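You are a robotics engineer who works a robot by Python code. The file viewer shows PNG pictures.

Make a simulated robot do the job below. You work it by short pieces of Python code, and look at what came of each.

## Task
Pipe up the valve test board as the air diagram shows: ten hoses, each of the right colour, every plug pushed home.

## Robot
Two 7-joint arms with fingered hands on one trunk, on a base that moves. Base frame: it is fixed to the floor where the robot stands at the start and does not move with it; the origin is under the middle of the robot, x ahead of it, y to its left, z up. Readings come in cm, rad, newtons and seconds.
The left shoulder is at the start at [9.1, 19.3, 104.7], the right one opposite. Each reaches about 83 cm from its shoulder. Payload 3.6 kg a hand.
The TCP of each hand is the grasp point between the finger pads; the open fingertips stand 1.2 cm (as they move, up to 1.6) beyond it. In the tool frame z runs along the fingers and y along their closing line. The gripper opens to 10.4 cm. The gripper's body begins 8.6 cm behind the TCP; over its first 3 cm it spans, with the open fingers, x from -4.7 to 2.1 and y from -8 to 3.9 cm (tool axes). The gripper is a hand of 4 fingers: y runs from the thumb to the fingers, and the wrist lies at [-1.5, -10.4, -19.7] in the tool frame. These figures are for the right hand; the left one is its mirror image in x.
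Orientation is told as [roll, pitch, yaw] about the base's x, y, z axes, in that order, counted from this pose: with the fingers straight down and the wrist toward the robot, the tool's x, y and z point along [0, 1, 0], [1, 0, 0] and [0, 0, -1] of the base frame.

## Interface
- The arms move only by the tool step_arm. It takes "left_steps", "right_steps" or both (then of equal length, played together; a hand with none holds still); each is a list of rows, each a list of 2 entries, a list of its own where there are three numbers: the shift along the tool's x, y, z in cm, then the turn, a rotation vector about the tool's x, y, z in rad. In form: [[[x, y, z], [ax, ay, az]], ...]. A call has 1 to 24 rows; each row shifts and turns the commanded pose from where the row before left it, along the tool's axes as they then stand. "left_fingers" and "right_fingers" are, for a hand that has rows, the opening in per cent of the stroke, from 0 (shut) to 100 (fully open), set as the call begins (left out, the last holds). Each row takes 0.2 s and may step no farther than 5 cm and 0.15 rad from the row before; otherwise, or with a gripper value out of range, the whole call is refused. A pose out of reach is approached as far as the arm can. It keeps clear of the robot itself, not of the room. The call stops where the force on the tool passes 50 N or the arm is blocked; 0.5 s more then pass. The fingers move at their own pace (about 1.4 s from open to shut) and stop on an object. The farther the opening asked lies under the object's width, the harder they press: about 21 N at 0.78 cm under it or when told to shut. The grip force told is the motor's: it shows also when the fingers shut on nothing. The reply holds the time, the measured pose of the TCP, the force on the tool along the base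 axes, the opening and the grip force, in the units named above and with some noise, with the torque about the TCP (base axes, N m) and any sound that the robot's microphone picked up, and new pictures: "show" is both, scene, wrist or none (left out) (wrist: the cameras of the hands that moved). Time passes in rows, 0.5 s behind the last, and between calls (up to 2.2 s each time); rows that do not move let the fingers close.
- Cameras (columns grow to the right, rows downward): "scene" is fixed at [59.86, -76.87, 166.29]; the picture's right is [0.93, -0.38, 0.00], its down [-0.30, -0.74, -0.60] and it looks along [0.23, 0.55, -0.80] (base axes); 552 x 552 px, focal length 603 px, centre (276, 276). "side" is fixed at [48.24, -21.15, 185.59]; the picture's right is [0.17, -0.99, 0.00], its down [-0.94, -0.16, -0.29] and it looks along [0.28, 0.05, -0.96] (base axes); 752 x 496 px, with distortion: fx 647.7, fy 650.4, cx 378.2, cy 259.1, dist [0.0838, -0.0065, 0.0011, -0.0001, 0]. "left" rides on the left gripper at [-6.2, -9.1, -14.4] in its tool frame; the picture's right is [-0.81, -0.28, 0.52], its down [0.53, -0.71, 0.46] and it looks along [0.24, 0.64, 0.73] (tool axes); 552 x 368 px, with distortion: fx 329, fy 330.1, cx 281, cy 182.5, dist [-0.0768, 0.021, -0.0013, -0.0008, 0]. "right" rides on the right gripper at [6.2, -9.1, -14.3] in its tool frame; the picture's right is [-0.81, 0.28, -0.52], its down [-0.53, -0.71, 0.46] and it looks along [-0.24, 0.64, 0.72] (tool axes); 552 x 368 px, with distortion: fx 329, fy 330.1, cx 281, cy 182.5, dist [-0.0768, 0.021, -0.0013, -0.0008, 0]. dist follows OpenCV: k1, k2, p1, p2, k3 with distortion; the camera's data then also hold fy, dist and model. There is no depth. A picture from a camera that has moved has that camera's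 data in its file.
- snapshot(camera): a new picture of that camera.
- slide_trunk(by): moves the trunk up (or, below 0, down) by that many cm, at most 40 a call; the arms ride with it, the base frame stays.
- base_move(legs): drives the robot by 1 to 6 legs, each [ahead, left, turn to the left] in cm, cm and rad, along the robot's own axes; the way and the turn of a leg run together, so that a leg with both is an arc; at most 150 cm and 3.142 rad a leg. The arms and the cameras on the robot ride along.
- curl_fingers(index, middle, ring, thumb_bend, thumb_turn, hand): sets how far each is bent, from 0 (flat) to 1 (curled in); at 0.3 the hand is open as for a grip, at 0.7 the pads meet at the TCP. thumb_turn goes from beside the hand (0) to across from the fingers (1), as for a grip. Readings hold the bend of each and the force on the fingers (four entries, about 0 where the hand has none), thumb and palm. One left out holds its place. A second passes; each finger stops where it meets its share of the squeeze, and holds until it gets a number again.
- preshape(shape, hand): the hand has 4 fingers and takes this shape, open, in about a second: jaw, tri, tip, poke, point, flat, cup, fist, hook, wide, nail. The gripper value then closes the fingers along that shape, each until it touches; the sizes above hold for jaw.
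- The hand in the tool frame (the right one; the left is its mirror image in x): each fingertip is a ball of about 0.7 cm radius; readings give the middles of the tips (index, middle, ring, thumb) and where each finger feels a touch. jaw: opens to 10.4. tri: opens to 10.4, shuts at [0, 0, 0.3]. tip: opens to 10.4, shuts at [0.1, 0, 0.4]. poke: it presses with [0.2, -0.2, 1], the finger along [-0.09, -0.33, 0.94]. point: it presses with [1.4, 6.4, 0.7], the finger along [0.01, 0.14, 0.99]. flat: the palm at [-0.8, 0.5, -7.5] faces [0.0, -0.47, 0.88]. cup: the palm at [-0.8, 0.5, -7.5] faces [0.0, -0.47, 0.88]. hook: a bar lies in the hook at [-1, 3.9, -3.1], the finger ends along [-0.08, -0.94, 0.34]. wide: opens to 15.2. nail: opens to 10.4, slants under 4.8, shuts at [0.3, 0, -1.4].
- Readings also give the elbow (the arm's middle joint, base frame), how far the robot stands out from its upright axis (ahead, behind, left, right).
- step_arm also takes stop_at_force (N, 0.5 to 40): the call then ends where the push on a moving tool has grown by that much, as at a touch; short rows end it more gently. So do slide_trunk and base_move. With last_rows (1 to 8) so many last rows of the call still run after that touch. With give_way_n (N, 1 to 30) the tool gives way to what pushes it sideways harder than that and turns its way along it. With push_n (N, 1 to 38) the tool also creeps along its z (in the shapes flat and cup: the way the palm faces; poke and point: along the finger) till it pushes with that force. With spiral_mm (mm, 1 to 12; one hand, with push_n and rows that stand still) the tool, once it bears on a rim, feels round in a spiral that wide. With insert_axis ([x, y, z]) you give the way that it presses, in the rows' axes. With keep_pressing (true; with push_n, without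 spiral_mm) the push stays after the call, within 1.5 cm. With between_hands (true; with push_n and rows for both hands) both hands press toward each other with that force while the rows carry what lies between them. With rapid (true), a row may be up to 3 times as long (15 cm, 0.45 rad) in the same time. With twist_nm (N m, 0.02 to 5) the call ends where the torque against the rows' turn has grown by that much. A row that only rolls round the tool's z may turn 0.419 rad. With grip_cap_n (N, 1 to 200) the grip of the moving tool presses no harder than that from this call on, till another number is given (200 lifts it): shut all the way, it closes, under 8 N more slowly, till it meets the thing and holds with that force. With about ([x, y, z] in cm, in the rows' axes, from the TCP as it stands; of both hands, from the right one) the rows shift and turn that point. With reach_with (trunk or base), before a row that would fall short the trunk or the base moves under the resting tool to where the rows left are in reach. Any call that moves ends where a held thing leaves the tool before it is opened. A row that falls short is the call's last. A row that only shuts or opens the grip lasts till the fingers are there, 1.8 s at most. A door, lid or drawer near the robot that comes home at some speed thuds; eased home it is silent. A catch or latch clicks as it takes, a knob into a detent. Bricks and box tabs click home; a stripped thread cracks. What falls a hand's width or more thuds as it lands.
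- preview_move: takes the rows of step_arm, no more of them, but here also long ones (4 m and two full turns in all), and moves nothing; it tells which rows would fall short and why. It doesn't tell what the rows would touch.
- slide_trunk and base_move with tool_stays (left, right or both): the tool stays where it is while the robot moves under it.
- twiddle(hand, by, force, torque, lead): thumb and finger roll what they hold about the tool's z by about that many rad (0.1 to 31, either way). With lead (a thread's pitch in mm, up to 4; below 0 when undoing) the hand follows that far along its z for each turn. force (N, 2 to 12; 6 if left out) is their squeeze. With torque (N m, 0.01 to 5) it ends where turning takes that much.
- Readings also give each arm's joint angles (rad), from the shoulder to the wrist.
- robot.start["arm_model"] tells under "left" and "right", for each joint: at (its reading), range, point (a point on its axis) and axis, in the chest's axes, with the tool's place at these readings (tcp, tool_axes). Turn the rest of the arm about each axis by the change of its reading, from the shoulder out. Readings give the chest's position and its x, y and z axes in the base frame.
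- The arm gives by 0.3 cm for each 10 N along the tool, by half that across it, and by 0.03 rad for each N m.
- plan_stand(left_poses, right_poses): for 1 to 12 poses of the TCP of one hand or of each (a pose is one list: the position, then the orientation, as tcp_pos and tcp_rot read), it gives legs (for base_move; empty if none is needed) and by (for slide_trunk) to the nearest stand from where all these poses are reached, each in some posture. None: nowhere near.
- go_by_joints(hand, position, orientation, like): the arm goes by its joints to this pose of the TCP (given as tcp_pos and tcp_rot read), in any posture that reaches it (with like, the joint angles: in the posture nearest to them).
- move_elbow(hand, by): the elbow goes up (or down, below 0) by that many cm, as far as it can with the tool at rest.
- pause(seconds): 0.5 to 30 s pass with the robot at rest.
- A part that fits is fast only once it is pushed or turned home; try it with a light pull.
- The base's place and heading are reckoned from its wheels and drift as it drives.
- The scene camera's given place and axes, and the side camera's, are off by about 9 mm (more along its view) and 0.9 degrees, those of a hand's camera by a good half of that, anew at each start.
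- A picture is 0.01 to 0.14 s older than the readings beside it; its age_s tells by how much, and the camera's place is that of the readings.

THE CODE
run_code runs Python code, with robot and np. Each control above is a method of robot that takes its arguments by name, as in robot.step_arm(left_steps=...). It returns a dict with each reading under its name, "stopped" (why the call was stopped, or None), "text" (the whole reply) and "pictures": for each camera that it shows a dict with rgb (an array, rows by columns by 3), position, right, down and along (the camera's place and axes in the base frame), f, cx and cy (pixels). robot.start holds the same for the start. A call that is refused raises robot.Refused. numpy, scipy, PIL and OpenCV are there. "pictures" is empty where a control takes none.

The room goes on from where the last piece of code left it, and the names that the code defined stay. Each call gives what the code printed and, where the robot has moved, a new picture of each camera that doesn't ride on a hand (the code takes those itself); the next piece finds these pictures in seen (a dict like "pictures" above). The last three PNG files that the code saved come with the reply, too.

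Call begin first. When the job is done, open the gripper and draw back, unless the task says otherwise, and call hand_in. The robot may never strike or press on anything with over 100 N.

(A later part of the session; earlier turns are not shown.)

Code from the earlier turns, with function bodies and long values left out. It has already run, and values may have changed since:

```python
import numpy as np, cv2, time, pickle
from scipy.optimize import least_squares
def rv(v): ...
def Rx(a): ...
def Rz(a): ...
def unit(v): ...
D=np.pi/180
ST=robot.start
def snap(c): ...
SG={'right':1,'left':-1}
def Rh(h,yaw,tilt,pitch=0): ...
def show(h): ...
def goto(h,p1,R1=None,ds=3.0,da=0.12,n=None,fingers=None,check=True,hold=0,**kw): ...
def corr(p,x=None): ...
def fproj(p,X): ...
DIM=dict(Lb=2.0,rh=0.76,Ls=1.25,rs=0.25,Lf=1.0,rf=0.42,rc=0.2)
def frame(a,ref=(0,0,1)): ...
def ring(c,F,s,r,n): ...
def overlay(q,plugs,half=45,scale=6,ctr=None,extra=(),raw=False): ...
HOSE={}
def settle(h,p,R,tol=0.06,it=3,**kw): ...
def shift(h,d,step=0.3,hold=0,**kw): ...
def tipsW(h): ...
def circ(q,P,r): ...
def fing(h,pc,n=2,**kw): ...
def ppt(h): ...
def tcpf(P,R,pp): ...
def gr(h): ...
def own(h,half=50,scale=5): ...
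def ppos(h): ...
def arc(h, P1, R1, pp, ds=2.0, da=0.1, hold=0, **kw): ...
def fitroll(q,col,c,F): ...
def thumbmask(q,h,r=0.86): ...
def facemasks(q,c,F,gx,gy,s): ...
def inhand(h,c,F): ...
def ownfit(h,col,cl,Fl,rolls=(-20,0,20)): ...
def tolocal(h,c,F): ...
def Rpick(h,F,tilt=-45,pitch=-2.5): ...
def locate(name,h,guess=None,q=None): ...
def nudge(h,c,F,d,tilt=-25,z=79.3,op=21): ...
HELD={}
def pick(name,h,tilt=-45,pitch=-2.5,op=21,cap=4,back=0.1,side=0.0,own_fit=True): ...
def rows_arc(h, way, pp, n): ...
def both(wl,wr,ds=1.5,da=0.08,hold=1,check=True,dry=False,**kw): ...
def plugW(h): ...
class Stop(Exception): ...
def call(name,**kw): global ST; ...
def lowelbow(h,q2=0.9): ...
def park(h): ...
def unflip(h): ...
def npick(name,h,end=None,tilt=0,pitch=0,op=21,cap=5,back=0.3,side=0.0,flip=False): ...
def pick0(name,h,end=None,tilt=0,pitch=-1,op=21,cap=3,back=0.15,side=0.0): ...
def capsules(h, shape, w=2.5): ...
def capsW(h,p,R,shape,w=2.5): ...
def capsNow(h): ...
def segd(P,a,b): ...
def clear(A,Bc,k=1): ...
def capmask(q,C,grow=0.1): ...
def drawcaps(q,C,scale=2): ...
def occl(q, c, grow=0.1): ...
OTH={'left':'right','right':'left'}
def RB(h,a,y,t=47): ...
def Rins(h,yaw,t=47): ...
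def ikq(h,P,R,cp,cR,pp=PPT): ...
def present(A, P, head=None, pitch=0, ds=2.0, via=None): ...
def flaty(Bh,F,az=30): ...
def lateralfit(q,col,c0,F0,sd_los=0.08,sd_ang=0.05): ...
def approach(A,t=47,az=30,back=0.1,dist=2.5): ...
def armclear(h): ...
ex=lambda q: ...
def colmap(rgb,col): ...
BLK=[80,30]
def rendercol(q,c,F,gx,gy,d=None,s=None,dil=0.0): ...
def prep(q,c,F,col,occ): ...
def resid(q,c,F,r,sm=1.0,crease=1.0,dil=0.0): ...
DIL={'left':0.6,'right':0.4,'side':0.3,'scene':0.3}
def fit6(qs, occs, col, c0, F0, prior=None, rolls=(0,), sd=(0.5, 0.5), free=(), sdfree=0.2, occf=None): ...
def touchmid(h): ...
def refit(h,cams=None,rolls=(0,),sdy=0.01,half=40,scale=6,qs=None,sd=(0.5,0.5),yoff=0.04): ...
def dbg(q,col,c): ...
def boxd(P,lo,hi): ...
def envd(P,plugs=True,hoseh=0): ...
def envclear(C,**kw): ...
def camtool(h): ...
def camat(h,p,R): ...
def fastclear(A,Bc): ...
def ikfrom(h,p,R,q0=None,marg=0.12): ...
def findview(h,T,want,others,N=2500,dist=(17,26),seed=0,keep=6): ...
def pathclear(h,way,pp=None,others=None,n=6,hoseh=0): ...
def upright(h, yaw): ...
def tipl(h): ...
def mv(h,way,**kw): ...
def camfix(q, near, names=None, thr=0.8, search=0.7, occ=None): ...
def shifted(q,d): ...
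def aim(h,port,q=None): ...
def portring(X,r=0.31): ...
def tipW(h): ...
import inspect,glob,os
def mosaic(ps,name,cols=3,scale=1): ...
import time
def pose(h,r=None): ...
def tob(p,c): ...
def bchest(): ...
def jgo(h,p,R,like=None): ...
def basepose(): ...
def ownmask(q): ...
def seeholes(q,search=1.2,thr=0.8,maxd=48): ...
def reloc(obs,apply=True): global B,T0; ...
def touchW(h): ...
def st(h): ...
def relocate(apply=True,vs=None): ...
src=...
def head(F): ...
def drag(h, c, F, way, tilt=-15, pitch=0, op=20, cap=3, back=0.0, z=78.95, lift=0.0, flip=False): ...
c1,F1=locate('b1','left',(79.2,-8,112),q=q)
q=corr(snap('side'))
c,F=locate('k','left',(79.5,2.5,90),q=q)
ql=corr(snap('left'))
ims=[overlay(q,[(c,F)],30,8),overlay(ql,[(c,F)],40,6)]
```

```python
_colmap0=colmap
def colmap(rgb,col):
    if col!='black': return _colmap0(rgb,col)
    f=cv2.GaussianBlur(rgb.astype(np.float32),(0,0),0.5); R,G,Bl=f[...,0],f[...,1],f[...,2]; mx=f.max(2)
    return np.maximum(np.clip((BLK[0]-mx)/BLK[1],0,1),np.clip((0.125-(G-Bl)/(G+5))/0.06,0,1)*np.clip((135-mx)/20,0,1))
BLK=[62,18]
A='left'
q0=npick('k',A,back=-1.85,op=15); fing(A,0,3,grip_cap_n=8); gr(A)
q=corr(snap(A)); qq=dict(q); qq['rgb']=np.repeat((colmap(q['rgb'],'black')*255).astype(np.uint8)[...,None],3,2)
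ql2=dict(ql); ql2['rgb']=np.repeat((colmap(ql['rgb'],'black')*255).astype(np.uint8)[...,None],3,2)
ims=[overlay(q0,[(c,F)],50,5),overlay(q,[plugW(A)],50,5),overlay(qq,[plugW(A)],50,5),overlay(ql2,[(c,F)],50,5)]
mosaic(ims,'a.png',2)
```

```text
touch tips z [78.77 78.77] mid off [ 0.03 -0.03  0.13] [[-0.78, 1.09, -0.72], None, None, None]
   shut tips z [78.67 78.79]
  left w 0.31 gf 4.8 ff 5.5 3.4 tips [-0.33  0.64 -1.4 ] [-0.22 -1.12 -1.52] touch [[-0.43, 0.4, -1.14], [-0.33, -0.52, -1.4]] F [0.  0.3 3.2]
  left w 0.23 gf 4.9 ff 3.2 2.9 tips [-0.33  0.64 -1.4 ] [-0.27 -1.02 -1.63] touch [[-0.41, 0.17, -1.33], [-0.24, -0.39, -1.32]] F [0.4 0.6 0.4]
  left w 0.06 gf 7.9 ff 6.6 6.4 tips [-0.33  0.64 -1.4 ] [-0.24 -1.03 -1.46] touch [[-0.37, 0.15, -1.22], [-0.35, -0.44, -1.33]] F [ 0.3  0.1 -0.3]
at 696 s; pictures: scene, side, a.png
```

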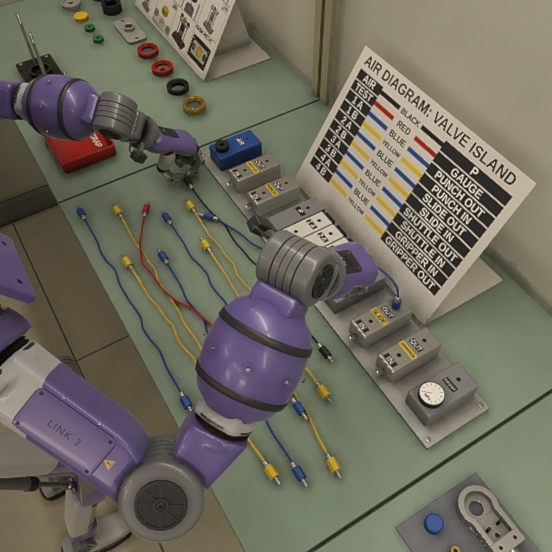

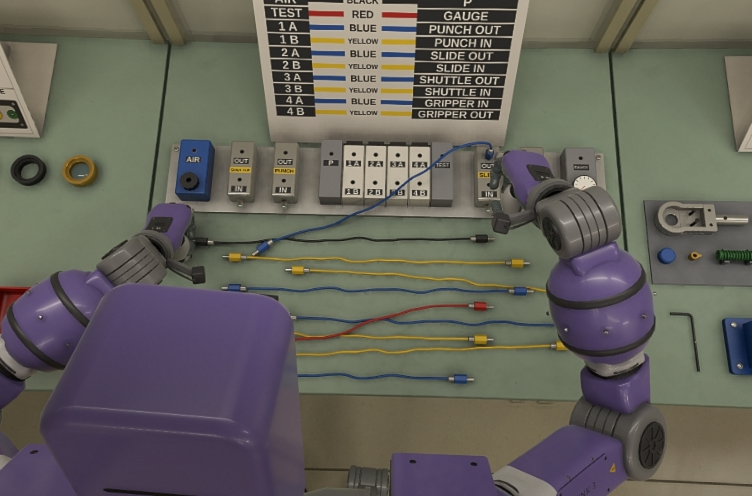

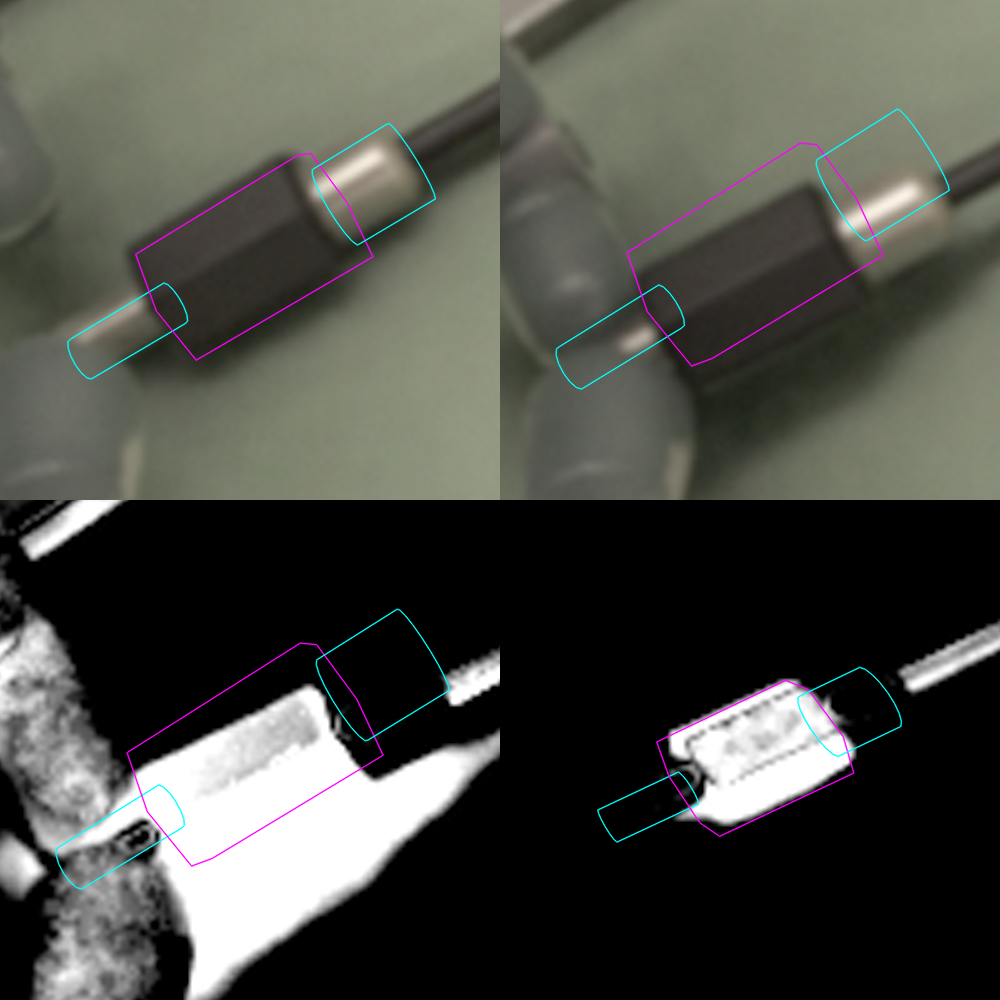

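```python
shift(A,[-1.5,0,4.5],0.6,hold=1); gr(A)
Bh='right'; call('preshape',shape='tip',hand=Bh); fing(Bh,24,1,grip_cap_n=5)
c,F=plugW(A); y,azz=flaty(Bh,F,30); R=RB(Bh,F[:,2],y,47); pp=ppt(Bh)+[0,0.08,0]; n=unit(R[:,2]-(R[:,2]@F[:,2])*F[:,2]); d=unit(n+R[:,2])
print(azz,c,d,pathclear(Bh,[(c-9*d+[0,-6,2],R),(c-7*d,R)],pp))
mv(Bh,[(c-9*d+[0,-6,2],R),(c-7*d,R)],ds=2.5,da=0.12,hold=2); show(Bh); print(armclear(Bh))
qs=[corr(snap(x)) for x in(A,Bh,'side')]
ims=[overlay(q,[plugW(A)],45,6) for q in qs]
for q in qs[:2]:
    w=fproj(q,c)[0].astype(int); print(q['cam']); print(q['rgb'][w[1]-30:w[1]+40:5,w[0]].tolist())
mosaic(ims,'a.png',3)
```

```text
left w 0.05 gf 8.6 ff 6.4 6.4 tips [-0.33  0.64 -1.4 ] [-0.24 -1.03 -1.46] touch [[-0.45, 0.14, -1.29], [-0.23, -0.43, -1.39]] F [ 0.1  0.1 -1.6]
29.99942554862793 [78.058  2.699 84.086] [ 0.463  0.371 -0.805] [9.89, ('t0', 0), 2.25]
right pos [74.9  -0.01 89.91] tilt,pitch,yaw [ 42.9 -30.1   0.3] F [0.6 0.4 0.1] w 2.57 gf 0.0 q [ 0.71  0.1  -0.87  2.09 -0.26 -0.83  1.08]
5.1
left
[[131, 137, 113], [133, 139, 115], [138, 145, 118], [141, 148, 122], [64, 65, 52], [56, 52, 47], [59, 55, 50], [27, 24, 21], [27, 23, 20], [27, 24, 21], [111, 116, 97], [123, 129, 105], [121, 125, 103], [120, 125, 102]]
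right
[[22, 35, 57], [47, 55, 63], [56, 59, 55], [52, 50, 44], [64, 60, 52], [61, 59, 50], [52, 50, 45], [50, 48, 43], [19, 19, 16], [28, 30, 25], [117, 125, 106], [114, 124, 104], [112, 122, 100], [109, 118, 99]]
at 705 s; pictures: scene, side, a.png
```

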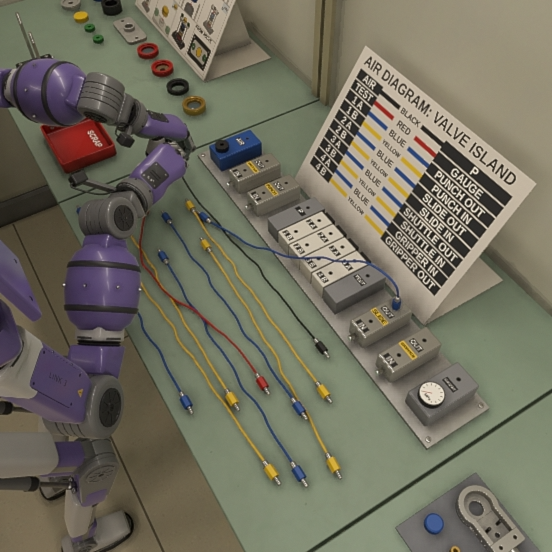

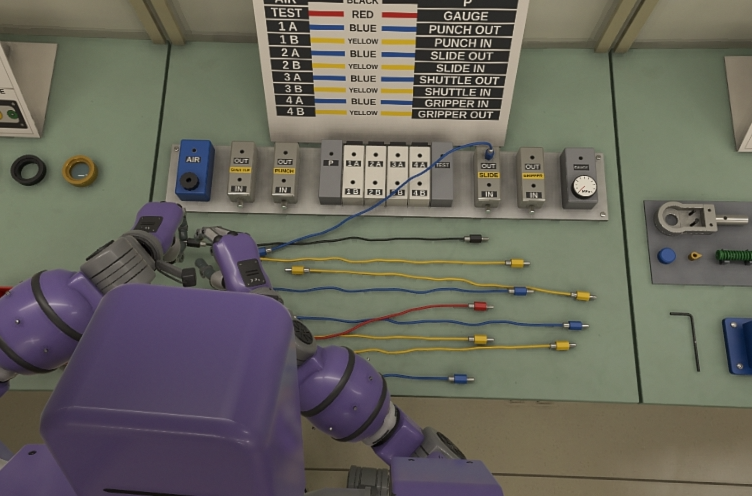

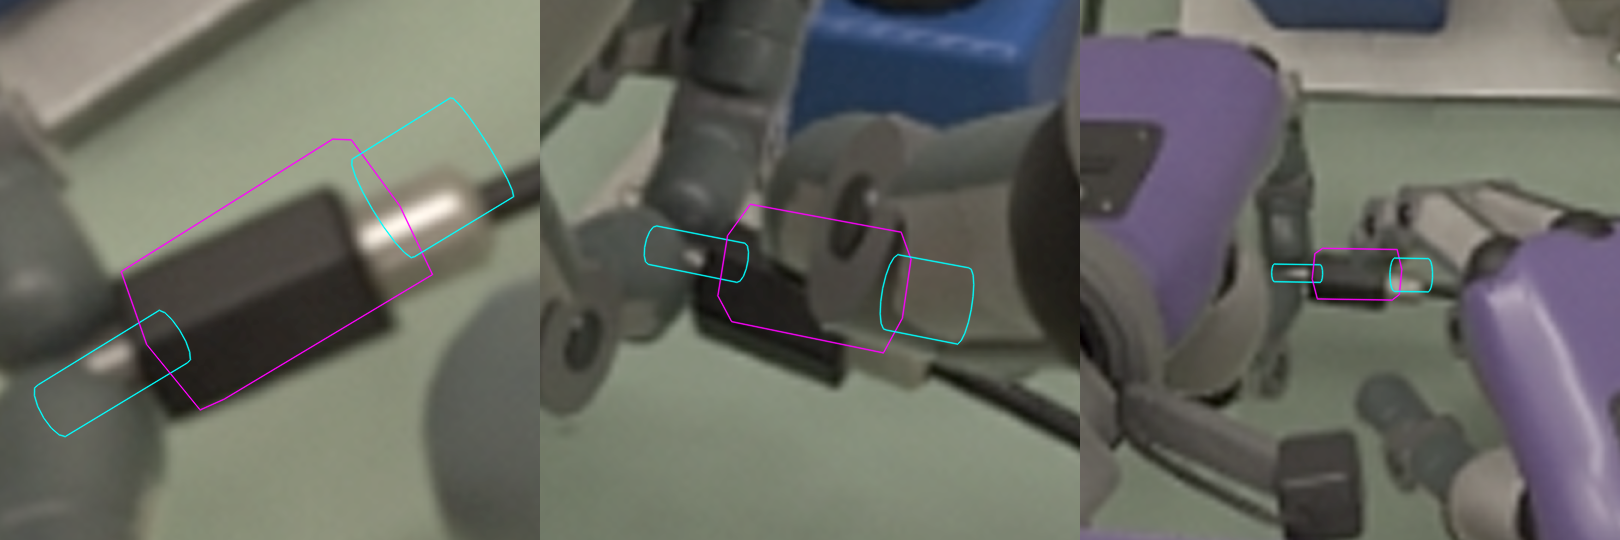

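```python
src='''
def colmap(rgb,col):
    if col!='black': return _colmap0(rgb,col)
    f=cv2.GaussianBlur(rgb.astype(np.float32),(0,0),0.4); R,G,Bl=f[...,0],f[...,1],f[...,2]; mx=f.max(2)
    return np.maximum(np.clip((BLK[0]-mx)/BLK[1],0,1),np.clip((0.125-(G-Bl)/(G+5))/0.06,0,1)*np.clip((135-mx)/20,0,1)*np.clip((R-G+1)/3,0,1))
BLK=[90,28]
def bpose(A,t=47,az=30):
    Bh=OTH[A]; c,F=plugW(A); y,azz=flaty(Bh,F,az); R=RB(Bh,F[:,2],y,t); a=F[:,2]; n=unit(R[:,2]-(R[:,2]@a)*a)
    return R,c,a,n,y,azz
def twofit(A,half=40,scale=6,sdfree=0.15):
    Bh=OTH[A]; qs=[corr(snap(x)) for x in(A,Bh)]; c0,F0=plugW(A); tp,tR=pose(A); y=tR[:,1]
    P=tp+tR@touchmid(A); P=P+y*((ppos(A)+0.06*y-P)@y)*0.5
    def prior(c,F):
        e=c+((P-c)@F[:,2])*F[:,2]-P; return [e@y/0.02]
    c,F,e=fit6(qs,[occl(q,c0,0.03) for q in qs],HELD[A]['col'],c0,F0,prior=prior,free=[1],sdfree=sdfree)
    HELD[A]['cl']=tR.T@(c-tp); HELD[A]['Fl']=tR.T@F; off=qs[1]['position']-fit6.cams[1]['position']
    print('   fit',A,inhand(A,c,F),'e %.4f'%e,'pitch %.1f'%(np.arcsin(F[2,2])/D),'B offset',off.round(2),fit6.extra[:2].round(2))
    return off,[overlay(q,[(c,F)],half,scale) for q in fit6.cams]
'''
open('lib22.py','w').write(src); exec(src)
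R,c,a,n,y,azz=bpose(A)
mv(Bh,[(c-4.5*a-3.5*n,R)],ds=1.5,hold=2)
off,ims=twofit(A); print(ppos(A),touchmid(A),ppt(A))
mosaic(ims,'a.png',3)
```

```text
fit left ang -101.8 ydev 2.9 | axial -1.54 out -0.21 y -0.11 | off-flat 28.4 e 0.0331 pitch 11.6 B offset [ 0.09 -0.25  0.01] [-0.63 10.82]
[78.031  4.543 84.131] [-0.385 -0.21  -1.27 ] [-0.335 -0.245 -1.41 ]
at 706 s; pictures: scene, side, a.png
```

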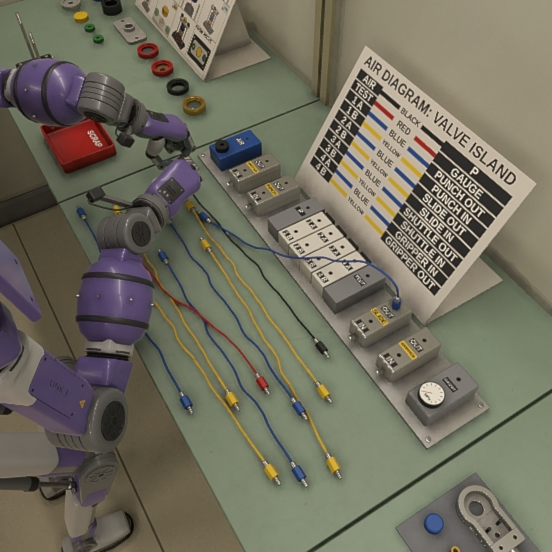

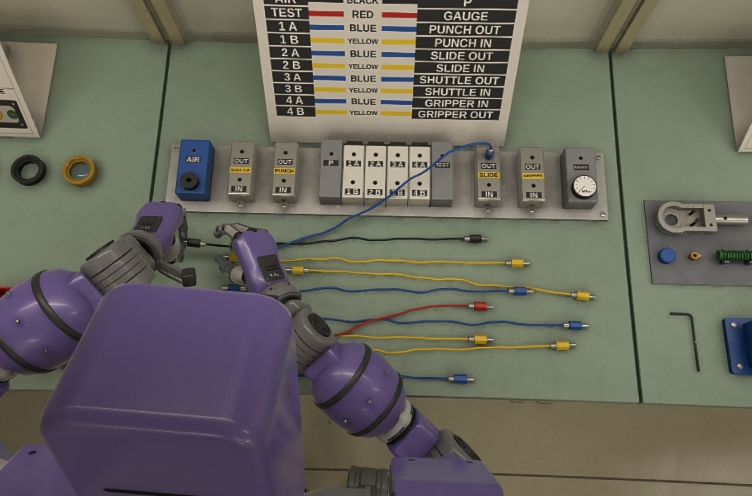

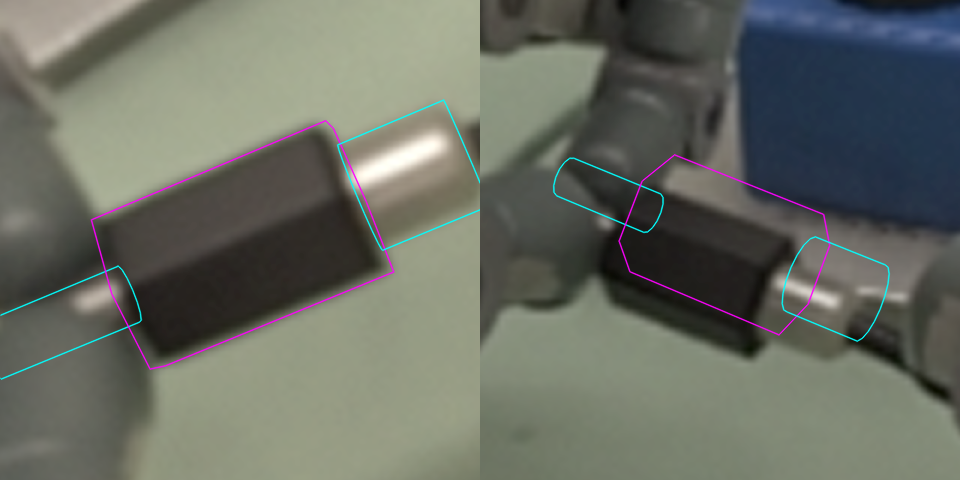

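```python
src='''
BLK=[88,24,0]
def colmap(rgb,col):
    if col!='black': return _colmap0(rgb,col)
    f=rgb.astype(np.float32); R,G,Bl=f[...,0],f[...,1],f[...,2]; mx=f.max(2)
    m=np.clip((BLK[0]-mx)/BLK[1],0,1)*np.clip((R-Bl+8)/6,0,1)
    if BLK[2]: m=np.maximum(m,np.clip((0.125-(G-Bl)/(G+5))/0.06,0,1)*np.clip((135-mx)/20,0,1)*np.clip((R-G+1)/3,0,1))
    return m
def fit6(qs,occs,col,c0,F0,prior=None,rolls=(0,),sd=(0.5,0.5),free=(),sdfree=0.2,sms=(2.5,1.3,1)):
    best=None; n=len(qs); d0=np.array([DIL[q['cam']] if col!='black' else -0.3 for q in qs]); free=list(free)
    def cam(i,x):
        if i not in free: return qs[i]
        k=6+n+2*free.index(i); los=unit(c0-qs[i]['position']); E=frame(los); return shifted(qs[i],E[:,0]*x[k]+E[:,1]*x[k+1])
    for phi in rolls:
        x=np.r_[0,0,0,0,0,phi*D,d0,np.zeros(2*len(free))]; mk=lambda x:(c0+x[:3],F0@rv([x[3],x[4],0])@Rz(x[5]))
        lo=np.full(len(x),-np.inf); hi=-lo; lo[6:6+n]=d0-0.6; hi[6:6+n]=d0+0.6
        for sm in sms:
            rs=[prep(cam(i,x),*mk(x),col,occs[i]) for i in range(n)]
            def f(x):
                c,F=mk(x); o=[resid(cam(i,x),c,F,r,sm,dil=x[6+i]) for i,r in enumerate(rs) if r is not None]+[x[:3]/sd[0],x[3:5]/sd[1],(x[6:6+n]-d0)/0.15,x[6+n:]/sdfree]
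                if prior: o+=[np.atleast_1d(prior(c,F))/3]*9
                return np.concatenate(o)
            o=least_squares(f,x,loss='soft_l1',f_scale=0.3,x_scale=0.1,max_nfev=15,ftol=1e-4,bounds=(lo,hi)); x=o.x
        e=o.cost/len(o.fun)
        if best is None or e<best[0]: best=(e,)+mk(x)+([cam(i,x) for i in range(n)],x[6:])
    fit6.cams,fit6.extra=best[3],best[4]
    return best[1],best[2],best[0]
'''
open('lib23.py','w').write(src); exec(src)
t0=time.time(); off,ims=twofit(A); print(time.time()-t0)
mosaic(ims,'a.png',3)
```

```text
fit left ang -100.9 ydev 3.3 | axial -1.55 out -0.08 y -0.04 | off-flat 28.8 e 0.0306 pitch 10.7 B offset [-0.12 -0.08 -0.24] [-0.36  0.3 ]
6.813037633895874
at 706 s; pictures: a.png
```

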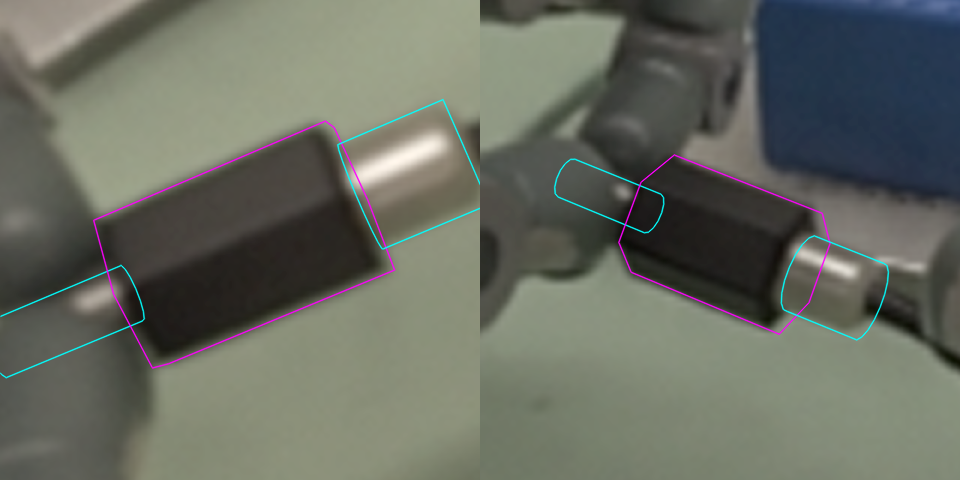

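```python
src='''
def bapproach(A,off,t=47,az=30,back=0.3,out=0.0):
    Bh=OTH[A]; R,c,a,n,y,azz=bpose(A,t,az); pp=ppt(Bh)+[0,0.08,0]; P=c+off-back*a-out*n; d=unit(n+R[:,2])
    cl=min(clear(capsNow(A),capsW(Bh,P-off-d*s-R@pp,R,'tip',3.9))[0] for s in(0,1.5,3)); ev=envclear(capsW(Bh,P-R@pp,R,'tip',3.9)); print('   az %.0f'%azz,'clear',cl,ev)
    if cl[0]<0 or ev[0]<0.5: raise Stop('clearance')
    arc(Bh,P-2.8*d,R,pp,ds=1.2,hold=1); settle(Bh,P-2.3*d-R@pp,R,tol=0.12,it=1)
    arc(Bh,P,R,pp,ds=0.5,hold=1,stop_at_force=3); settle(Bh,P-R@pp,R,tol=0.07,it=3)
    return P,R,pp
def views(A,off=np.zeros(3),half=50,scale=6):
    Bh=OTH[A]; c,F=plugW(A); out=[]
    for x,o in((A,0*off),(Bh,off)):
        q=corr(snap(x)); t=tipsW(Bh)-(off if x==A else 0)
        out.append(overlay(q,[(c+o,F)],half,scale,extra=[circ(q,t[0],0.64),circ(q,t[1],0.8)]))
    return out
'''
open('lib24.py','w').write(src); exec(src)
P,R,pp=bapproach(A,off); show(Bh); gr(Bh); gr(A); print(armclear(Bh))
ims=views(A,off)
mosaic(ims,'a.png',3)
```

```text
az 28 clear (0.6, 't0', 't0') (3.89, 't0', 0)
right pos [77.88  2.26 83.64] tilt,pitch,yaw [ 54.5 -27.7  -8.4] F [-0.8 -0.1 -0.5] w 2.57 gf 0.1 q [ 0.61 -0.02 -0.76  1.76 -0.42 -0.44  1.26]
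  right w 2.57 gf 0.1 ff 0.1 0.0 tips [-0.02  1.9   0.36] [ 0.08 -2.12  0.25] touch [None, None] F [-0.8 -0.1 -0.5]
  left w 0.00 gf 8.2 ff 6.8 7.1 tips [-0.4   0.55 -1.38] [-0.27 -1.04 -1.44] touch [[-0.29, 0.03, -1.24], [-0.3, -0.5, -1.3]] F [ 1.   0.3 -0.3]
0.7
at 711 s; pictures: scene, side, a.png
```

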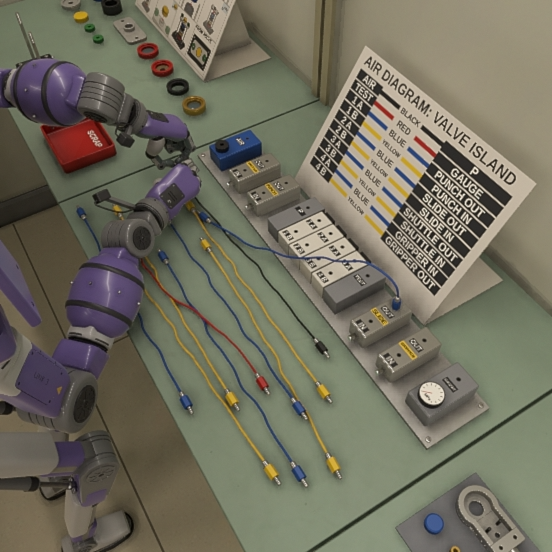

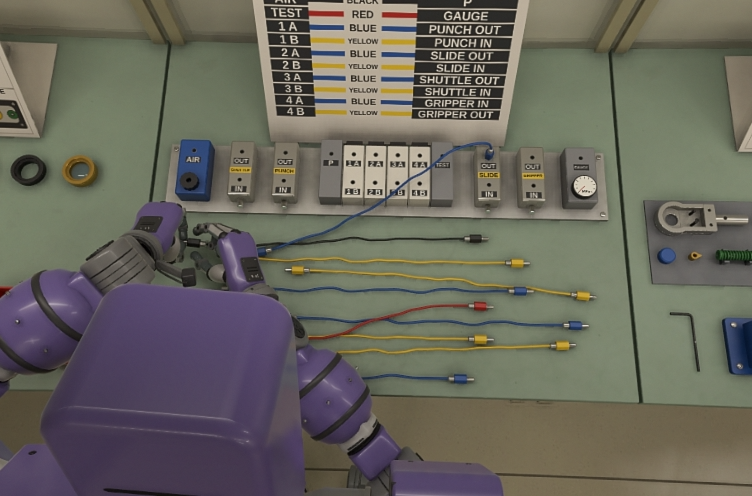

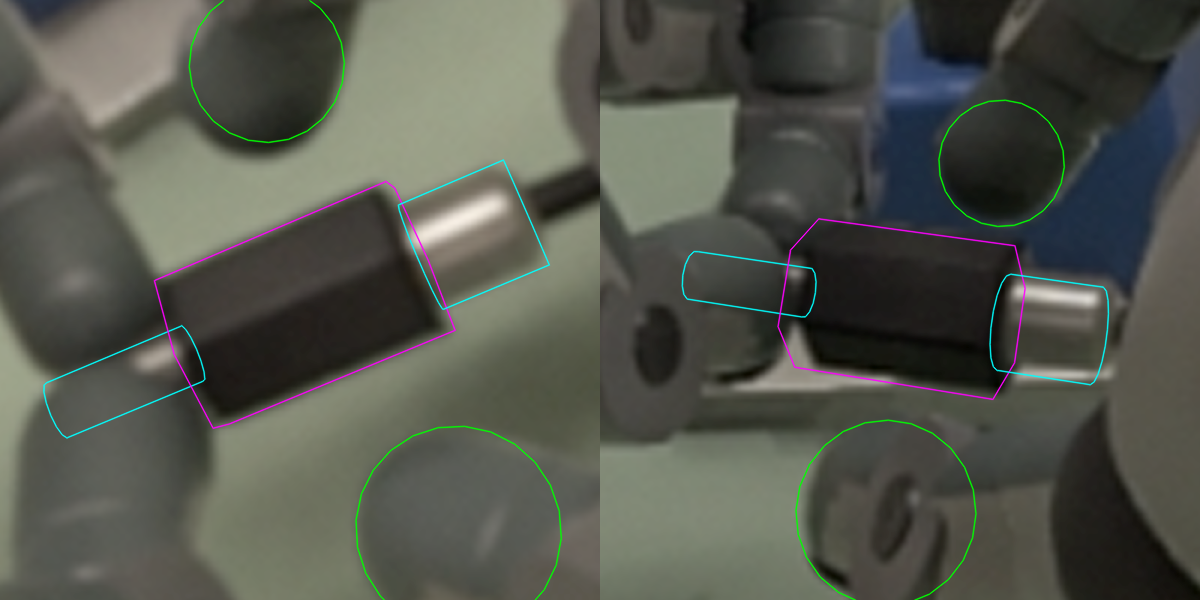

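```python
src='''
def takeover(A,off):
    Bh=OTH[A]; c,F=plugW(A); fing(Bh,0,6,grip_cap_n=3); gr(Bh); gr(A)
    t=ST.get(Bh+'_touch'); 
    if not(t and t[0] and t[3]): raise Stop('no two touches')
    tt=np.array(ST[Bh+'_fingertips'])
    if tt[0,1]-tt[3,1]<1.95: raise Stop('too narrow')
    fing(Bh,0,3,grip_cap_n=6); im=views(A,off)
    cl,Fl=tolocal(Bh,c+off,F); HELD[Bh]=dict(HELD[A],cl=cl,Fl=Fl)
    fing(A,16,3); HELD.pop(A); fing(Bh,0,3,grip_cap_n=9); gr(Bh)
    a=unit(F[:,2]*[1,1,0]); shift(A,a*2.2+[0,0,0.2],0.6,hold=1); gr(Bh)
    return im
'''
open('lib25.py','w').write(src); exec(src)
ims=takeover(A,off)
qs=[corr(snap(x)) for x in(Bh,A)]
ims+=refit(Bh,qs=qs[:1],half=50); ims+=refit(Bh,qs=qs,half=50)
mosaic(ims,'a.png',3)
```

```text
right w 0.61 gf 3.0 ff 4.0 3.0 tips [0.07 1.03 0.48] [ 0.03 -1.41  0.34] touch [[0.17, 0.46, 0.54], [-0.02, -0.85, 0.3]] F [ 0.7 -0.3  0.3]
  left w 0.04 gf 7.5 ff 5.8 6.7 tips [-0.4   0.55 -1.38] [-0.27 -1.04 -1.44] touch [[-0.29, 0.12, -1.27], [-0.38, -0.47, -1.28]] F [-0.5  0.2 -0.4]
  right w 0.71 gf 9.1 ff 8.5 8.6 tips [0.19 0.88 0.48] [ 0.02 -1.39  0.31] touch [[0.15, 0.46, 0.39], [0.02, -0.77, 0.26]] F [ 0.3  0.2 -0. ]
  right w 0.71 gf 9.0 ff 8.5 8.6 tips [0.19 0.88 0.48] [ 0.02 -1.39  0.31] touch [[0.14, 0.53, 0.35], [0.0, -0.81, 0.3]] F [ 0.1 -0.2 -0.9]
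   fit right ang 35.7 ydev -5.7 | axial -0.02 out -0.45 y 0.08 | off-flat 29.2 e 0.0606 [0.3]
   fit right ang 34.0 ydev 0.2 | axial 0.01 out -0.35 y 0.08 | off-flat 7.5 e 0.0503 [ 0.3   0.09 -0.2  -0.08]
at 718 s; pictures: scene, side, a.png
```

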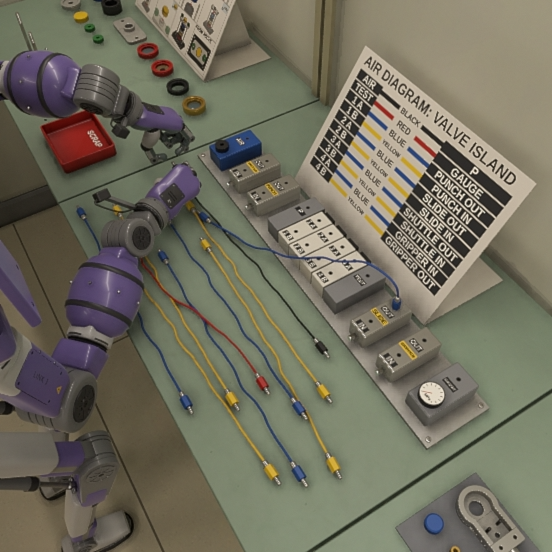

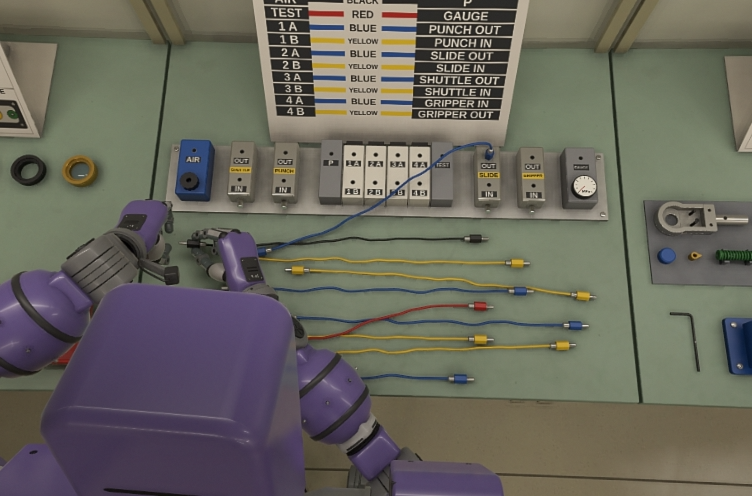

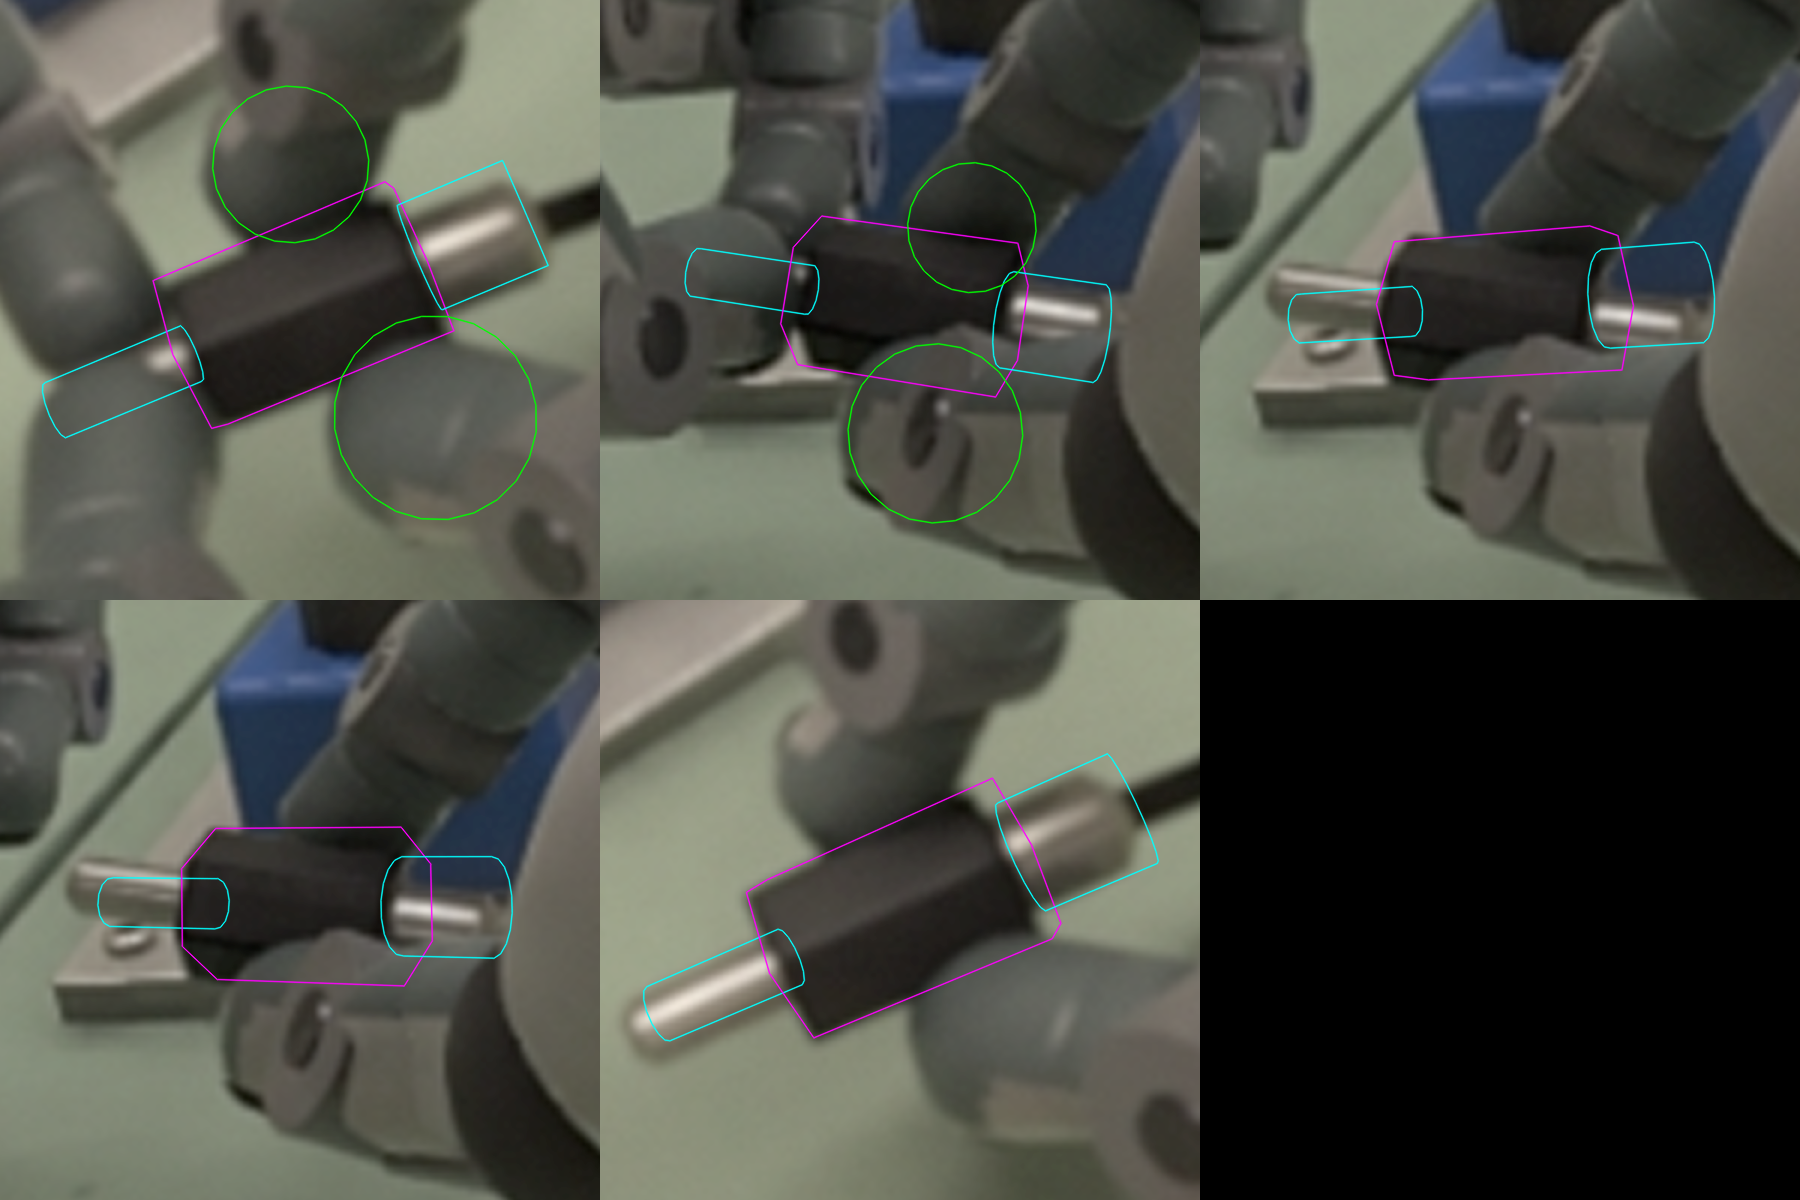

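```python
src='''
def nominal(h,t=47,axial=0.3,out=0.0):
    a=np.array([SG[h]*np.sin(t*D),0,np.cos(t*D)]); y=np.array([0,1.,0]); e1=np.cross(y,a); n=unit(np.array([0,0,1.])-a[2]*a)
    P=ppt(h).copy(); P[1]=touchmid(h)[1]
    return P+axial*a+out*n,np.c_[e1,y,a]
def edgepts(q,c,F):
    # model contour points (3D) with their direction (3D) and a weight
    a=F[:,2]; los=unit(c-q['position']); s=unit(np.cross(a,los)); h=DIM['Lb']/2; out=[]
    for sg in(1,-1):
        for t in np.linspace(h+0.35,h+DIM['Ls']-0.25,6): out.append((c+a*t+sg*s*DIM['rs'],a,0))
        for t in np.linspace(-h-0.75,-h-0.3,3): out.append((c+a*t+sg*s*DIM['rf'],a,1))
    V=ring(c,F,0,DIM['rh'],6)-c; k=V@s; i0,i1=k.argmax(),k.argmin()
    for i in range(6):
        sil=i in(i0,i1); vis=V[i]@los<min(V[i0]@los,V[i1]@los)-0.05 or (V[i]@los<-0.2)
        if sil or vis:
            for t in np.linspace(-h+0.15,h-0.15,9): out.append((c+V[i]+a*t,a,2 if sil else 3))
    for i in range(6):
        j=(i+1)%6; mid=(V[i]+V[j])/2
        for t,sg in((h,1),(-h,-1)):
            facing=sg*(a@los)<0; front=mid@los<0
            if front or facing:
                for w in(0.25,0.5,0.75):
                    X=c+a*t+V[i]*(1-w)+V[j]*w
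                    if not front and abs((X-c)@s)<(0.35 if sg>0 else 0.56): continue
                    out.append((X,unit(V[j]-V[i]),2 if front!=facing else 3))
    e=unit(a-(a@los)*los)
    for th in(-0.7,0,0.7): out.append((c+a*(h+DIM['Ls']-DIM['rs'])+DIM['rs']*(e*np.cos(th)+s*np.sin(th)),s*np.cos(th)-e*np.sin(th),4))
    return np.array([o[0] for o in out]),np.array([o[1] for o in out]),np.array([o[2] for o in out])
def featimg(q):
    f=q['rgb'].astype(np.float32)+6; L=np.log(f); g=L.mean(2)
    I=np.dstack([g,(L[...,0]-L[...,1])*3.5,(L[...,2]-L[...,1])*2.5]); return cv2.GaussianBlur(I,(0,0),0.5)
def edgefit(qs,occs,c0,F0,prior=None,free=(),sdfree=0.15,sd=(0.25,0.12,0.2),rng=(5,4,3,2.5,2,2)):
    n=len(qs); free=list(free); Is=[featimg(q) for q in qs]; x=np.zeros(6+2*len(free))
    def cam(i,x):
        if i not in free: return qs[i]
        k=6+2*free.index(i); E=frame(unit(c0-qs[i]['position'])); return shifted(qs[i],E[:,0]*x[k]+E[:,1]*x[k+1])
    mk=lambda x:(c0+x[:3],F0@rv([x[3],x[4],0])@Rz(x[5]))
    for rg in rng:
        c,F=mk(x); data=[]
        for i in range(n):
            q=cam(i,x); X,T,K=edgepts(q,c,F); uv=fproj(q,X); t=fproj(q,X+T*0.05)-uv; t/=np.linalg.norm(t,axis=1)[:,None]+1e-9; nr=np.c_[-t[:,1],t[:,0]]
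            H,W=occs[i].shape; iu=np.clip(uv.round().astype(int),0,[W-1,H-1]); ok=(occs[i][iu[:,1],iu[:,0]]==0)&(uv[:,0]>3)&(uv[:,1]>3)&(uv[:,0]<W-4)&(uv[:,1]<H-4)
            ss=np.arange(-rg-0.75,rg+0.76,0.25); prof=0
            for dt in(-1.2,0,1.2):
                G=(uv[:,None]+ss[None,:,None]*nr[:,None]+dt*t[:,None]).astype(np.float32); prof=prof+cv2.remap(Is[i],G[...,0],G[...,1],cv2.INTER_CUBIC)/3
            g=np.linalg.norm(prof[:,6:]-prof[:,:-6],axis=2); s2=ss[3:-3]; j=(g*np.exp(-(s2/rg)**2/1.5)).argmax(1); r=np.arange(len(j))
            for _ in range(4):
                jl=np.maximum(j-1,0); jr=np.minimum(j+1,len(s2)-1); j=np.where(g[r,jl]>g[r,j],jl,np.where(g[r,jr]>g[r,j],jr,j))
            gm=g[r,j]; ok&=(j>0)&(j<len(s2)-1)&(gm>0.06); w=np.clip(gm/0.25,0,1)*np.array([0.8,0.6,1,0.7,1])[K]
            data.append((((X-c)@F)[ok],(uv+s2[j][:,None]*nr)[ok],nr[ok],w[ok]))
        def f(x):
            c,F=mk(x); o=[((fproj(cam(i,x),c+L@F.T)-U)*N).sum(1)*w/0.8 for i,(L,U,N,w) in enumerate(data) if len(L)]
            p=[x[:3]/sd[0],x[3:5]/sd[1],[x[5]/sd[2]],x[6:]/sdfree]+([np.atleast_1d(prior(c,F))] if prior else [])
            return np.concatenate(o+[np.concatenate(p)/3]*9)
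        o=least_squares(f,x,loss='cauchy',f_scale=1.0,x_scale=0.1,max_nfev=10); x=o.x
    edgefit.cams=[cam(i,x) for i in range(n)]; edgefit.data=data; m=sum(len(d[0]) for d in data)
    return mk(x)+(float(np.median(np.abs(o.fun[:m]))),m)
def erefit(h,qs,half=45,scale=6,sdy=0.04,sdout=0.2,**kw):
    c0,F0=plugW(h); tp,tR=pose(h); y=tR[:,1]; P=ppos(h)+y*(0.04+0.5*(touchmid(h)[1]-ppt(h)[1]-0.04))
    def prior(c,F):
        e=c+((P-c)@F[:,2])*F[:,2]-P; return [e@y/sdy,e@unit(np.cross(y,F[:,2]))/sdout]
    c,F,e,m=edgefit(qs,[occl(q,c0,0.08) for q in qs],c0,F0,prior=prior,free=range(1,len(qs)),**kw)
    HELD[h]['cl']=tR.T@(c-tp); HELD[h]['Fl']=tR.T@F; print('   efit',h,inhand(h,c,F),'e %.2f n %d'%(e,m),[(q2['position']-q['position']).round(2) for q,q2 in zip(qs[1:],edgefit.cams[1:])])
    return [overlay(q,[(c,F)],half,scale) for q in edgefit.cams]
'''
open('lib26.py','w').write(src); exec(src)
HELD[Bh]['cl'],HELD[Bh]['Fl']=nominal(Bh)
ims=[overlay(qs[0],[plugW(Bh)],45,6),overlay(shifted(qs[1],off),[plugW(Bh)],45,6)]
ims+=erefit(Bh,[qs[0],shifted(qs[1],off)])
mosaic(ims,'a.png',2)
```

```text
efit right ang 48.9 ydev -2.1 | axial 0.22 out -0.07 y 0.09 | off-flat -2.1 e 0.28 n 85 [array([-0.02, -0.04, -0.02])]
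at 718 s; pictures: a.png
```

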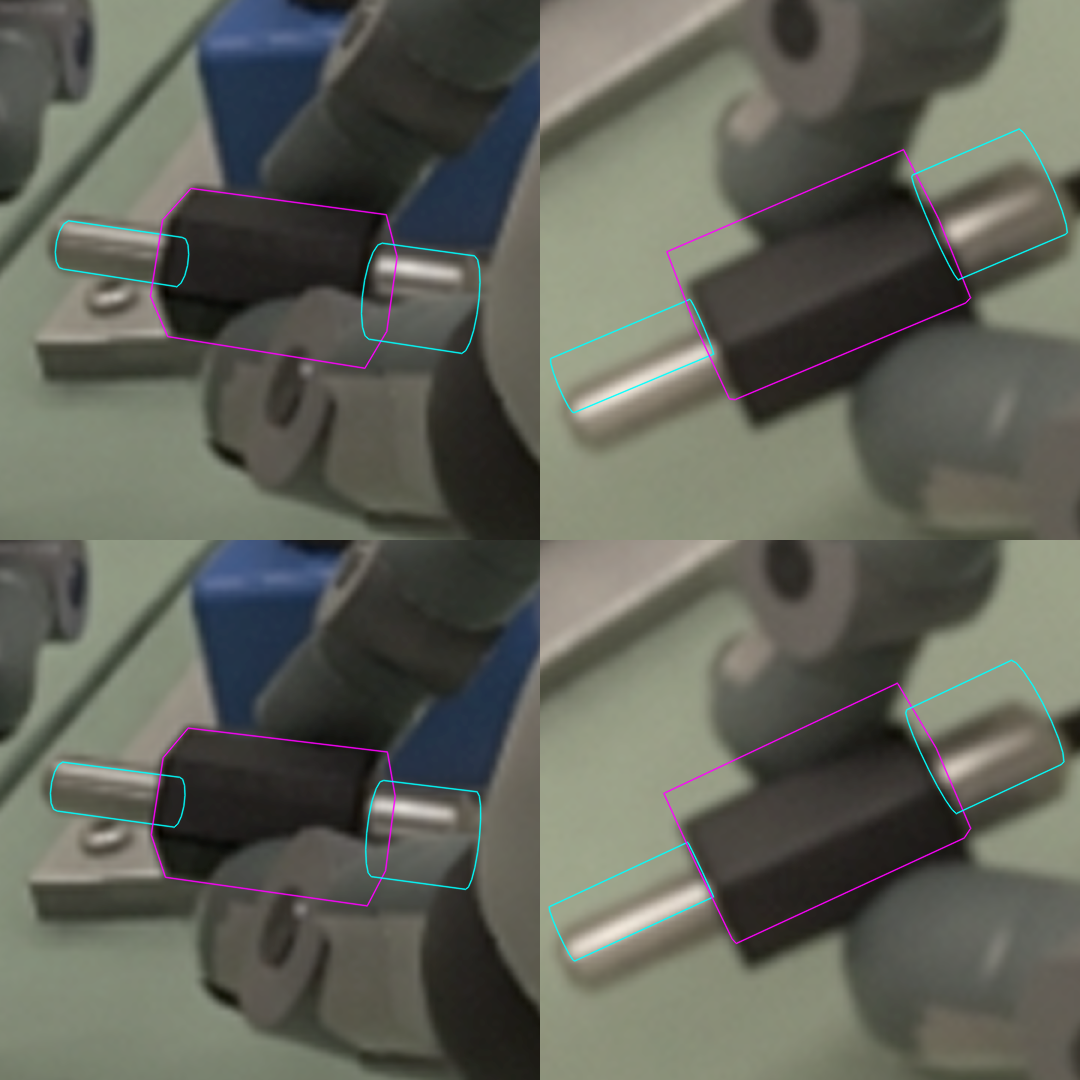

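```python
src='''
def coarse(q,occ,c,F,rcm=0.5):
    I=featimg(q); X,T,K=edgepts(q,c,F); uv=fproj(q,X); t=fproj(q,X+T*0.05)-uv; t/=np.linalg.norm(t,axis=1)[:,None]+1e-9; nr=np.c_[-t[:,1],t[:,0]]
    H,W=occ.shape; iu=np.clip(uv.round().astype(int),0,[W-1,H-1]); ok=occ[iu[:,1],iu[:,0]]==0; uv,nr,K=uv[ok],nr[ok],K[ok]
    if len(uv)<10: return np.zeros(3)
    E=frame(unit(c-q['position'])); J=(fproj(q,c+0.1*E[:,:2].T)-fproj(q,c))/0.1; g=np.arange(-rcm,rcm+.01,0.04); S=np.array([(a,b) for a in g for b in g])
    G=uv[None]+(S@J)[:,None]; sm=lambda G:cv2.remap(I,G[...,0].astype(np.float32),G[...,1].astype(np.float32),cv2.INTER_LINEAR)
    e=np.minimum(np.linalg.norm(sm(G+1.3*nr)-sm(G-1.3*nr),axis=2),0.7)@np.array([0.8,0.6,1,0.5,1])[K]
    s=S[(e*(1-0.15*(S**2).sum(1)/rcm**2)).argmax()]; return E[:,:2]@s
def erefit(h,qs,half=45,scale=6,sdy=0.04,sdout=0.2,own_r=0.2,**kw):
    c0,F0=plugW(h); tp,tR=pose(h); y=tR[:,1]; P=ppos(h)+y*(0.04+0.5*(touchmid(h)[1]-ppt(h)[1]-0.04))
    def prior(c,F):
        e=c+((P-c)@F[:,2])*F[:,2]-P; return [e@y/sdy,e@unit(np.cross(y,F[:,2]))/sdout]
    occ=[occl(q,c0,0.08) for q in qs]; c0=c0+coarse(qs[0],occ[0],c0,F0,own_r)
    q2=[qs[0]]+[shifted(q,-coarse(q,o,c0,F0)) for q,o in zip(qs[1:],occ[1:])]
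    c,F,e,m=edgefit(q2,[occl(q,c0,0.08) for q in q2],c0,F0,prior=prior,free=range(1,len(qs)),sdfree=0.3,**kw)
    HELD[h]['cl']=tR.T@(c-tp); HELD[h]['Fl']=tR.T@F; erefit.off=[q['position']-q2['position'] for q,q2 in zip(qs[1:],edgefit.cams[1:])]
    print('   efit',h,inhand(h,c,F),'e %.2f n %d'%(e,m),[o.round(2) for o in erefit.off])
    return [overlay(q,[(c,F)],half,scale) for q in edgefit.cams]
'''
open('lib27.py','w').write(src); exec(src)
HELD[Bh]['cl'],HELD[Bh]['Fl']=nominal(Bh)
ims=erefit(Bh,qs)
qs=[corr(snap(x)) for x in(Bh,A)]
ims+=erefit(Bh,qs)
mosaic(ims,'a.png',2)
```

```text
efit right ang 49.1 ydev -2.6 | axial 0.23 out -0.03 y 0.12 | off-flat -2.0 e 0.31 n 111 [array([-0.05,  0.17, -0.01])]
   efit right ang 48.9 ydev -2.8 | axial 0.22 out -0.04 y 0.12 | off-flat -1.7 e 0.36 n 115 [array([-0.05,  0.18, -0.01])]
at 718 s; pictures: a.png
```

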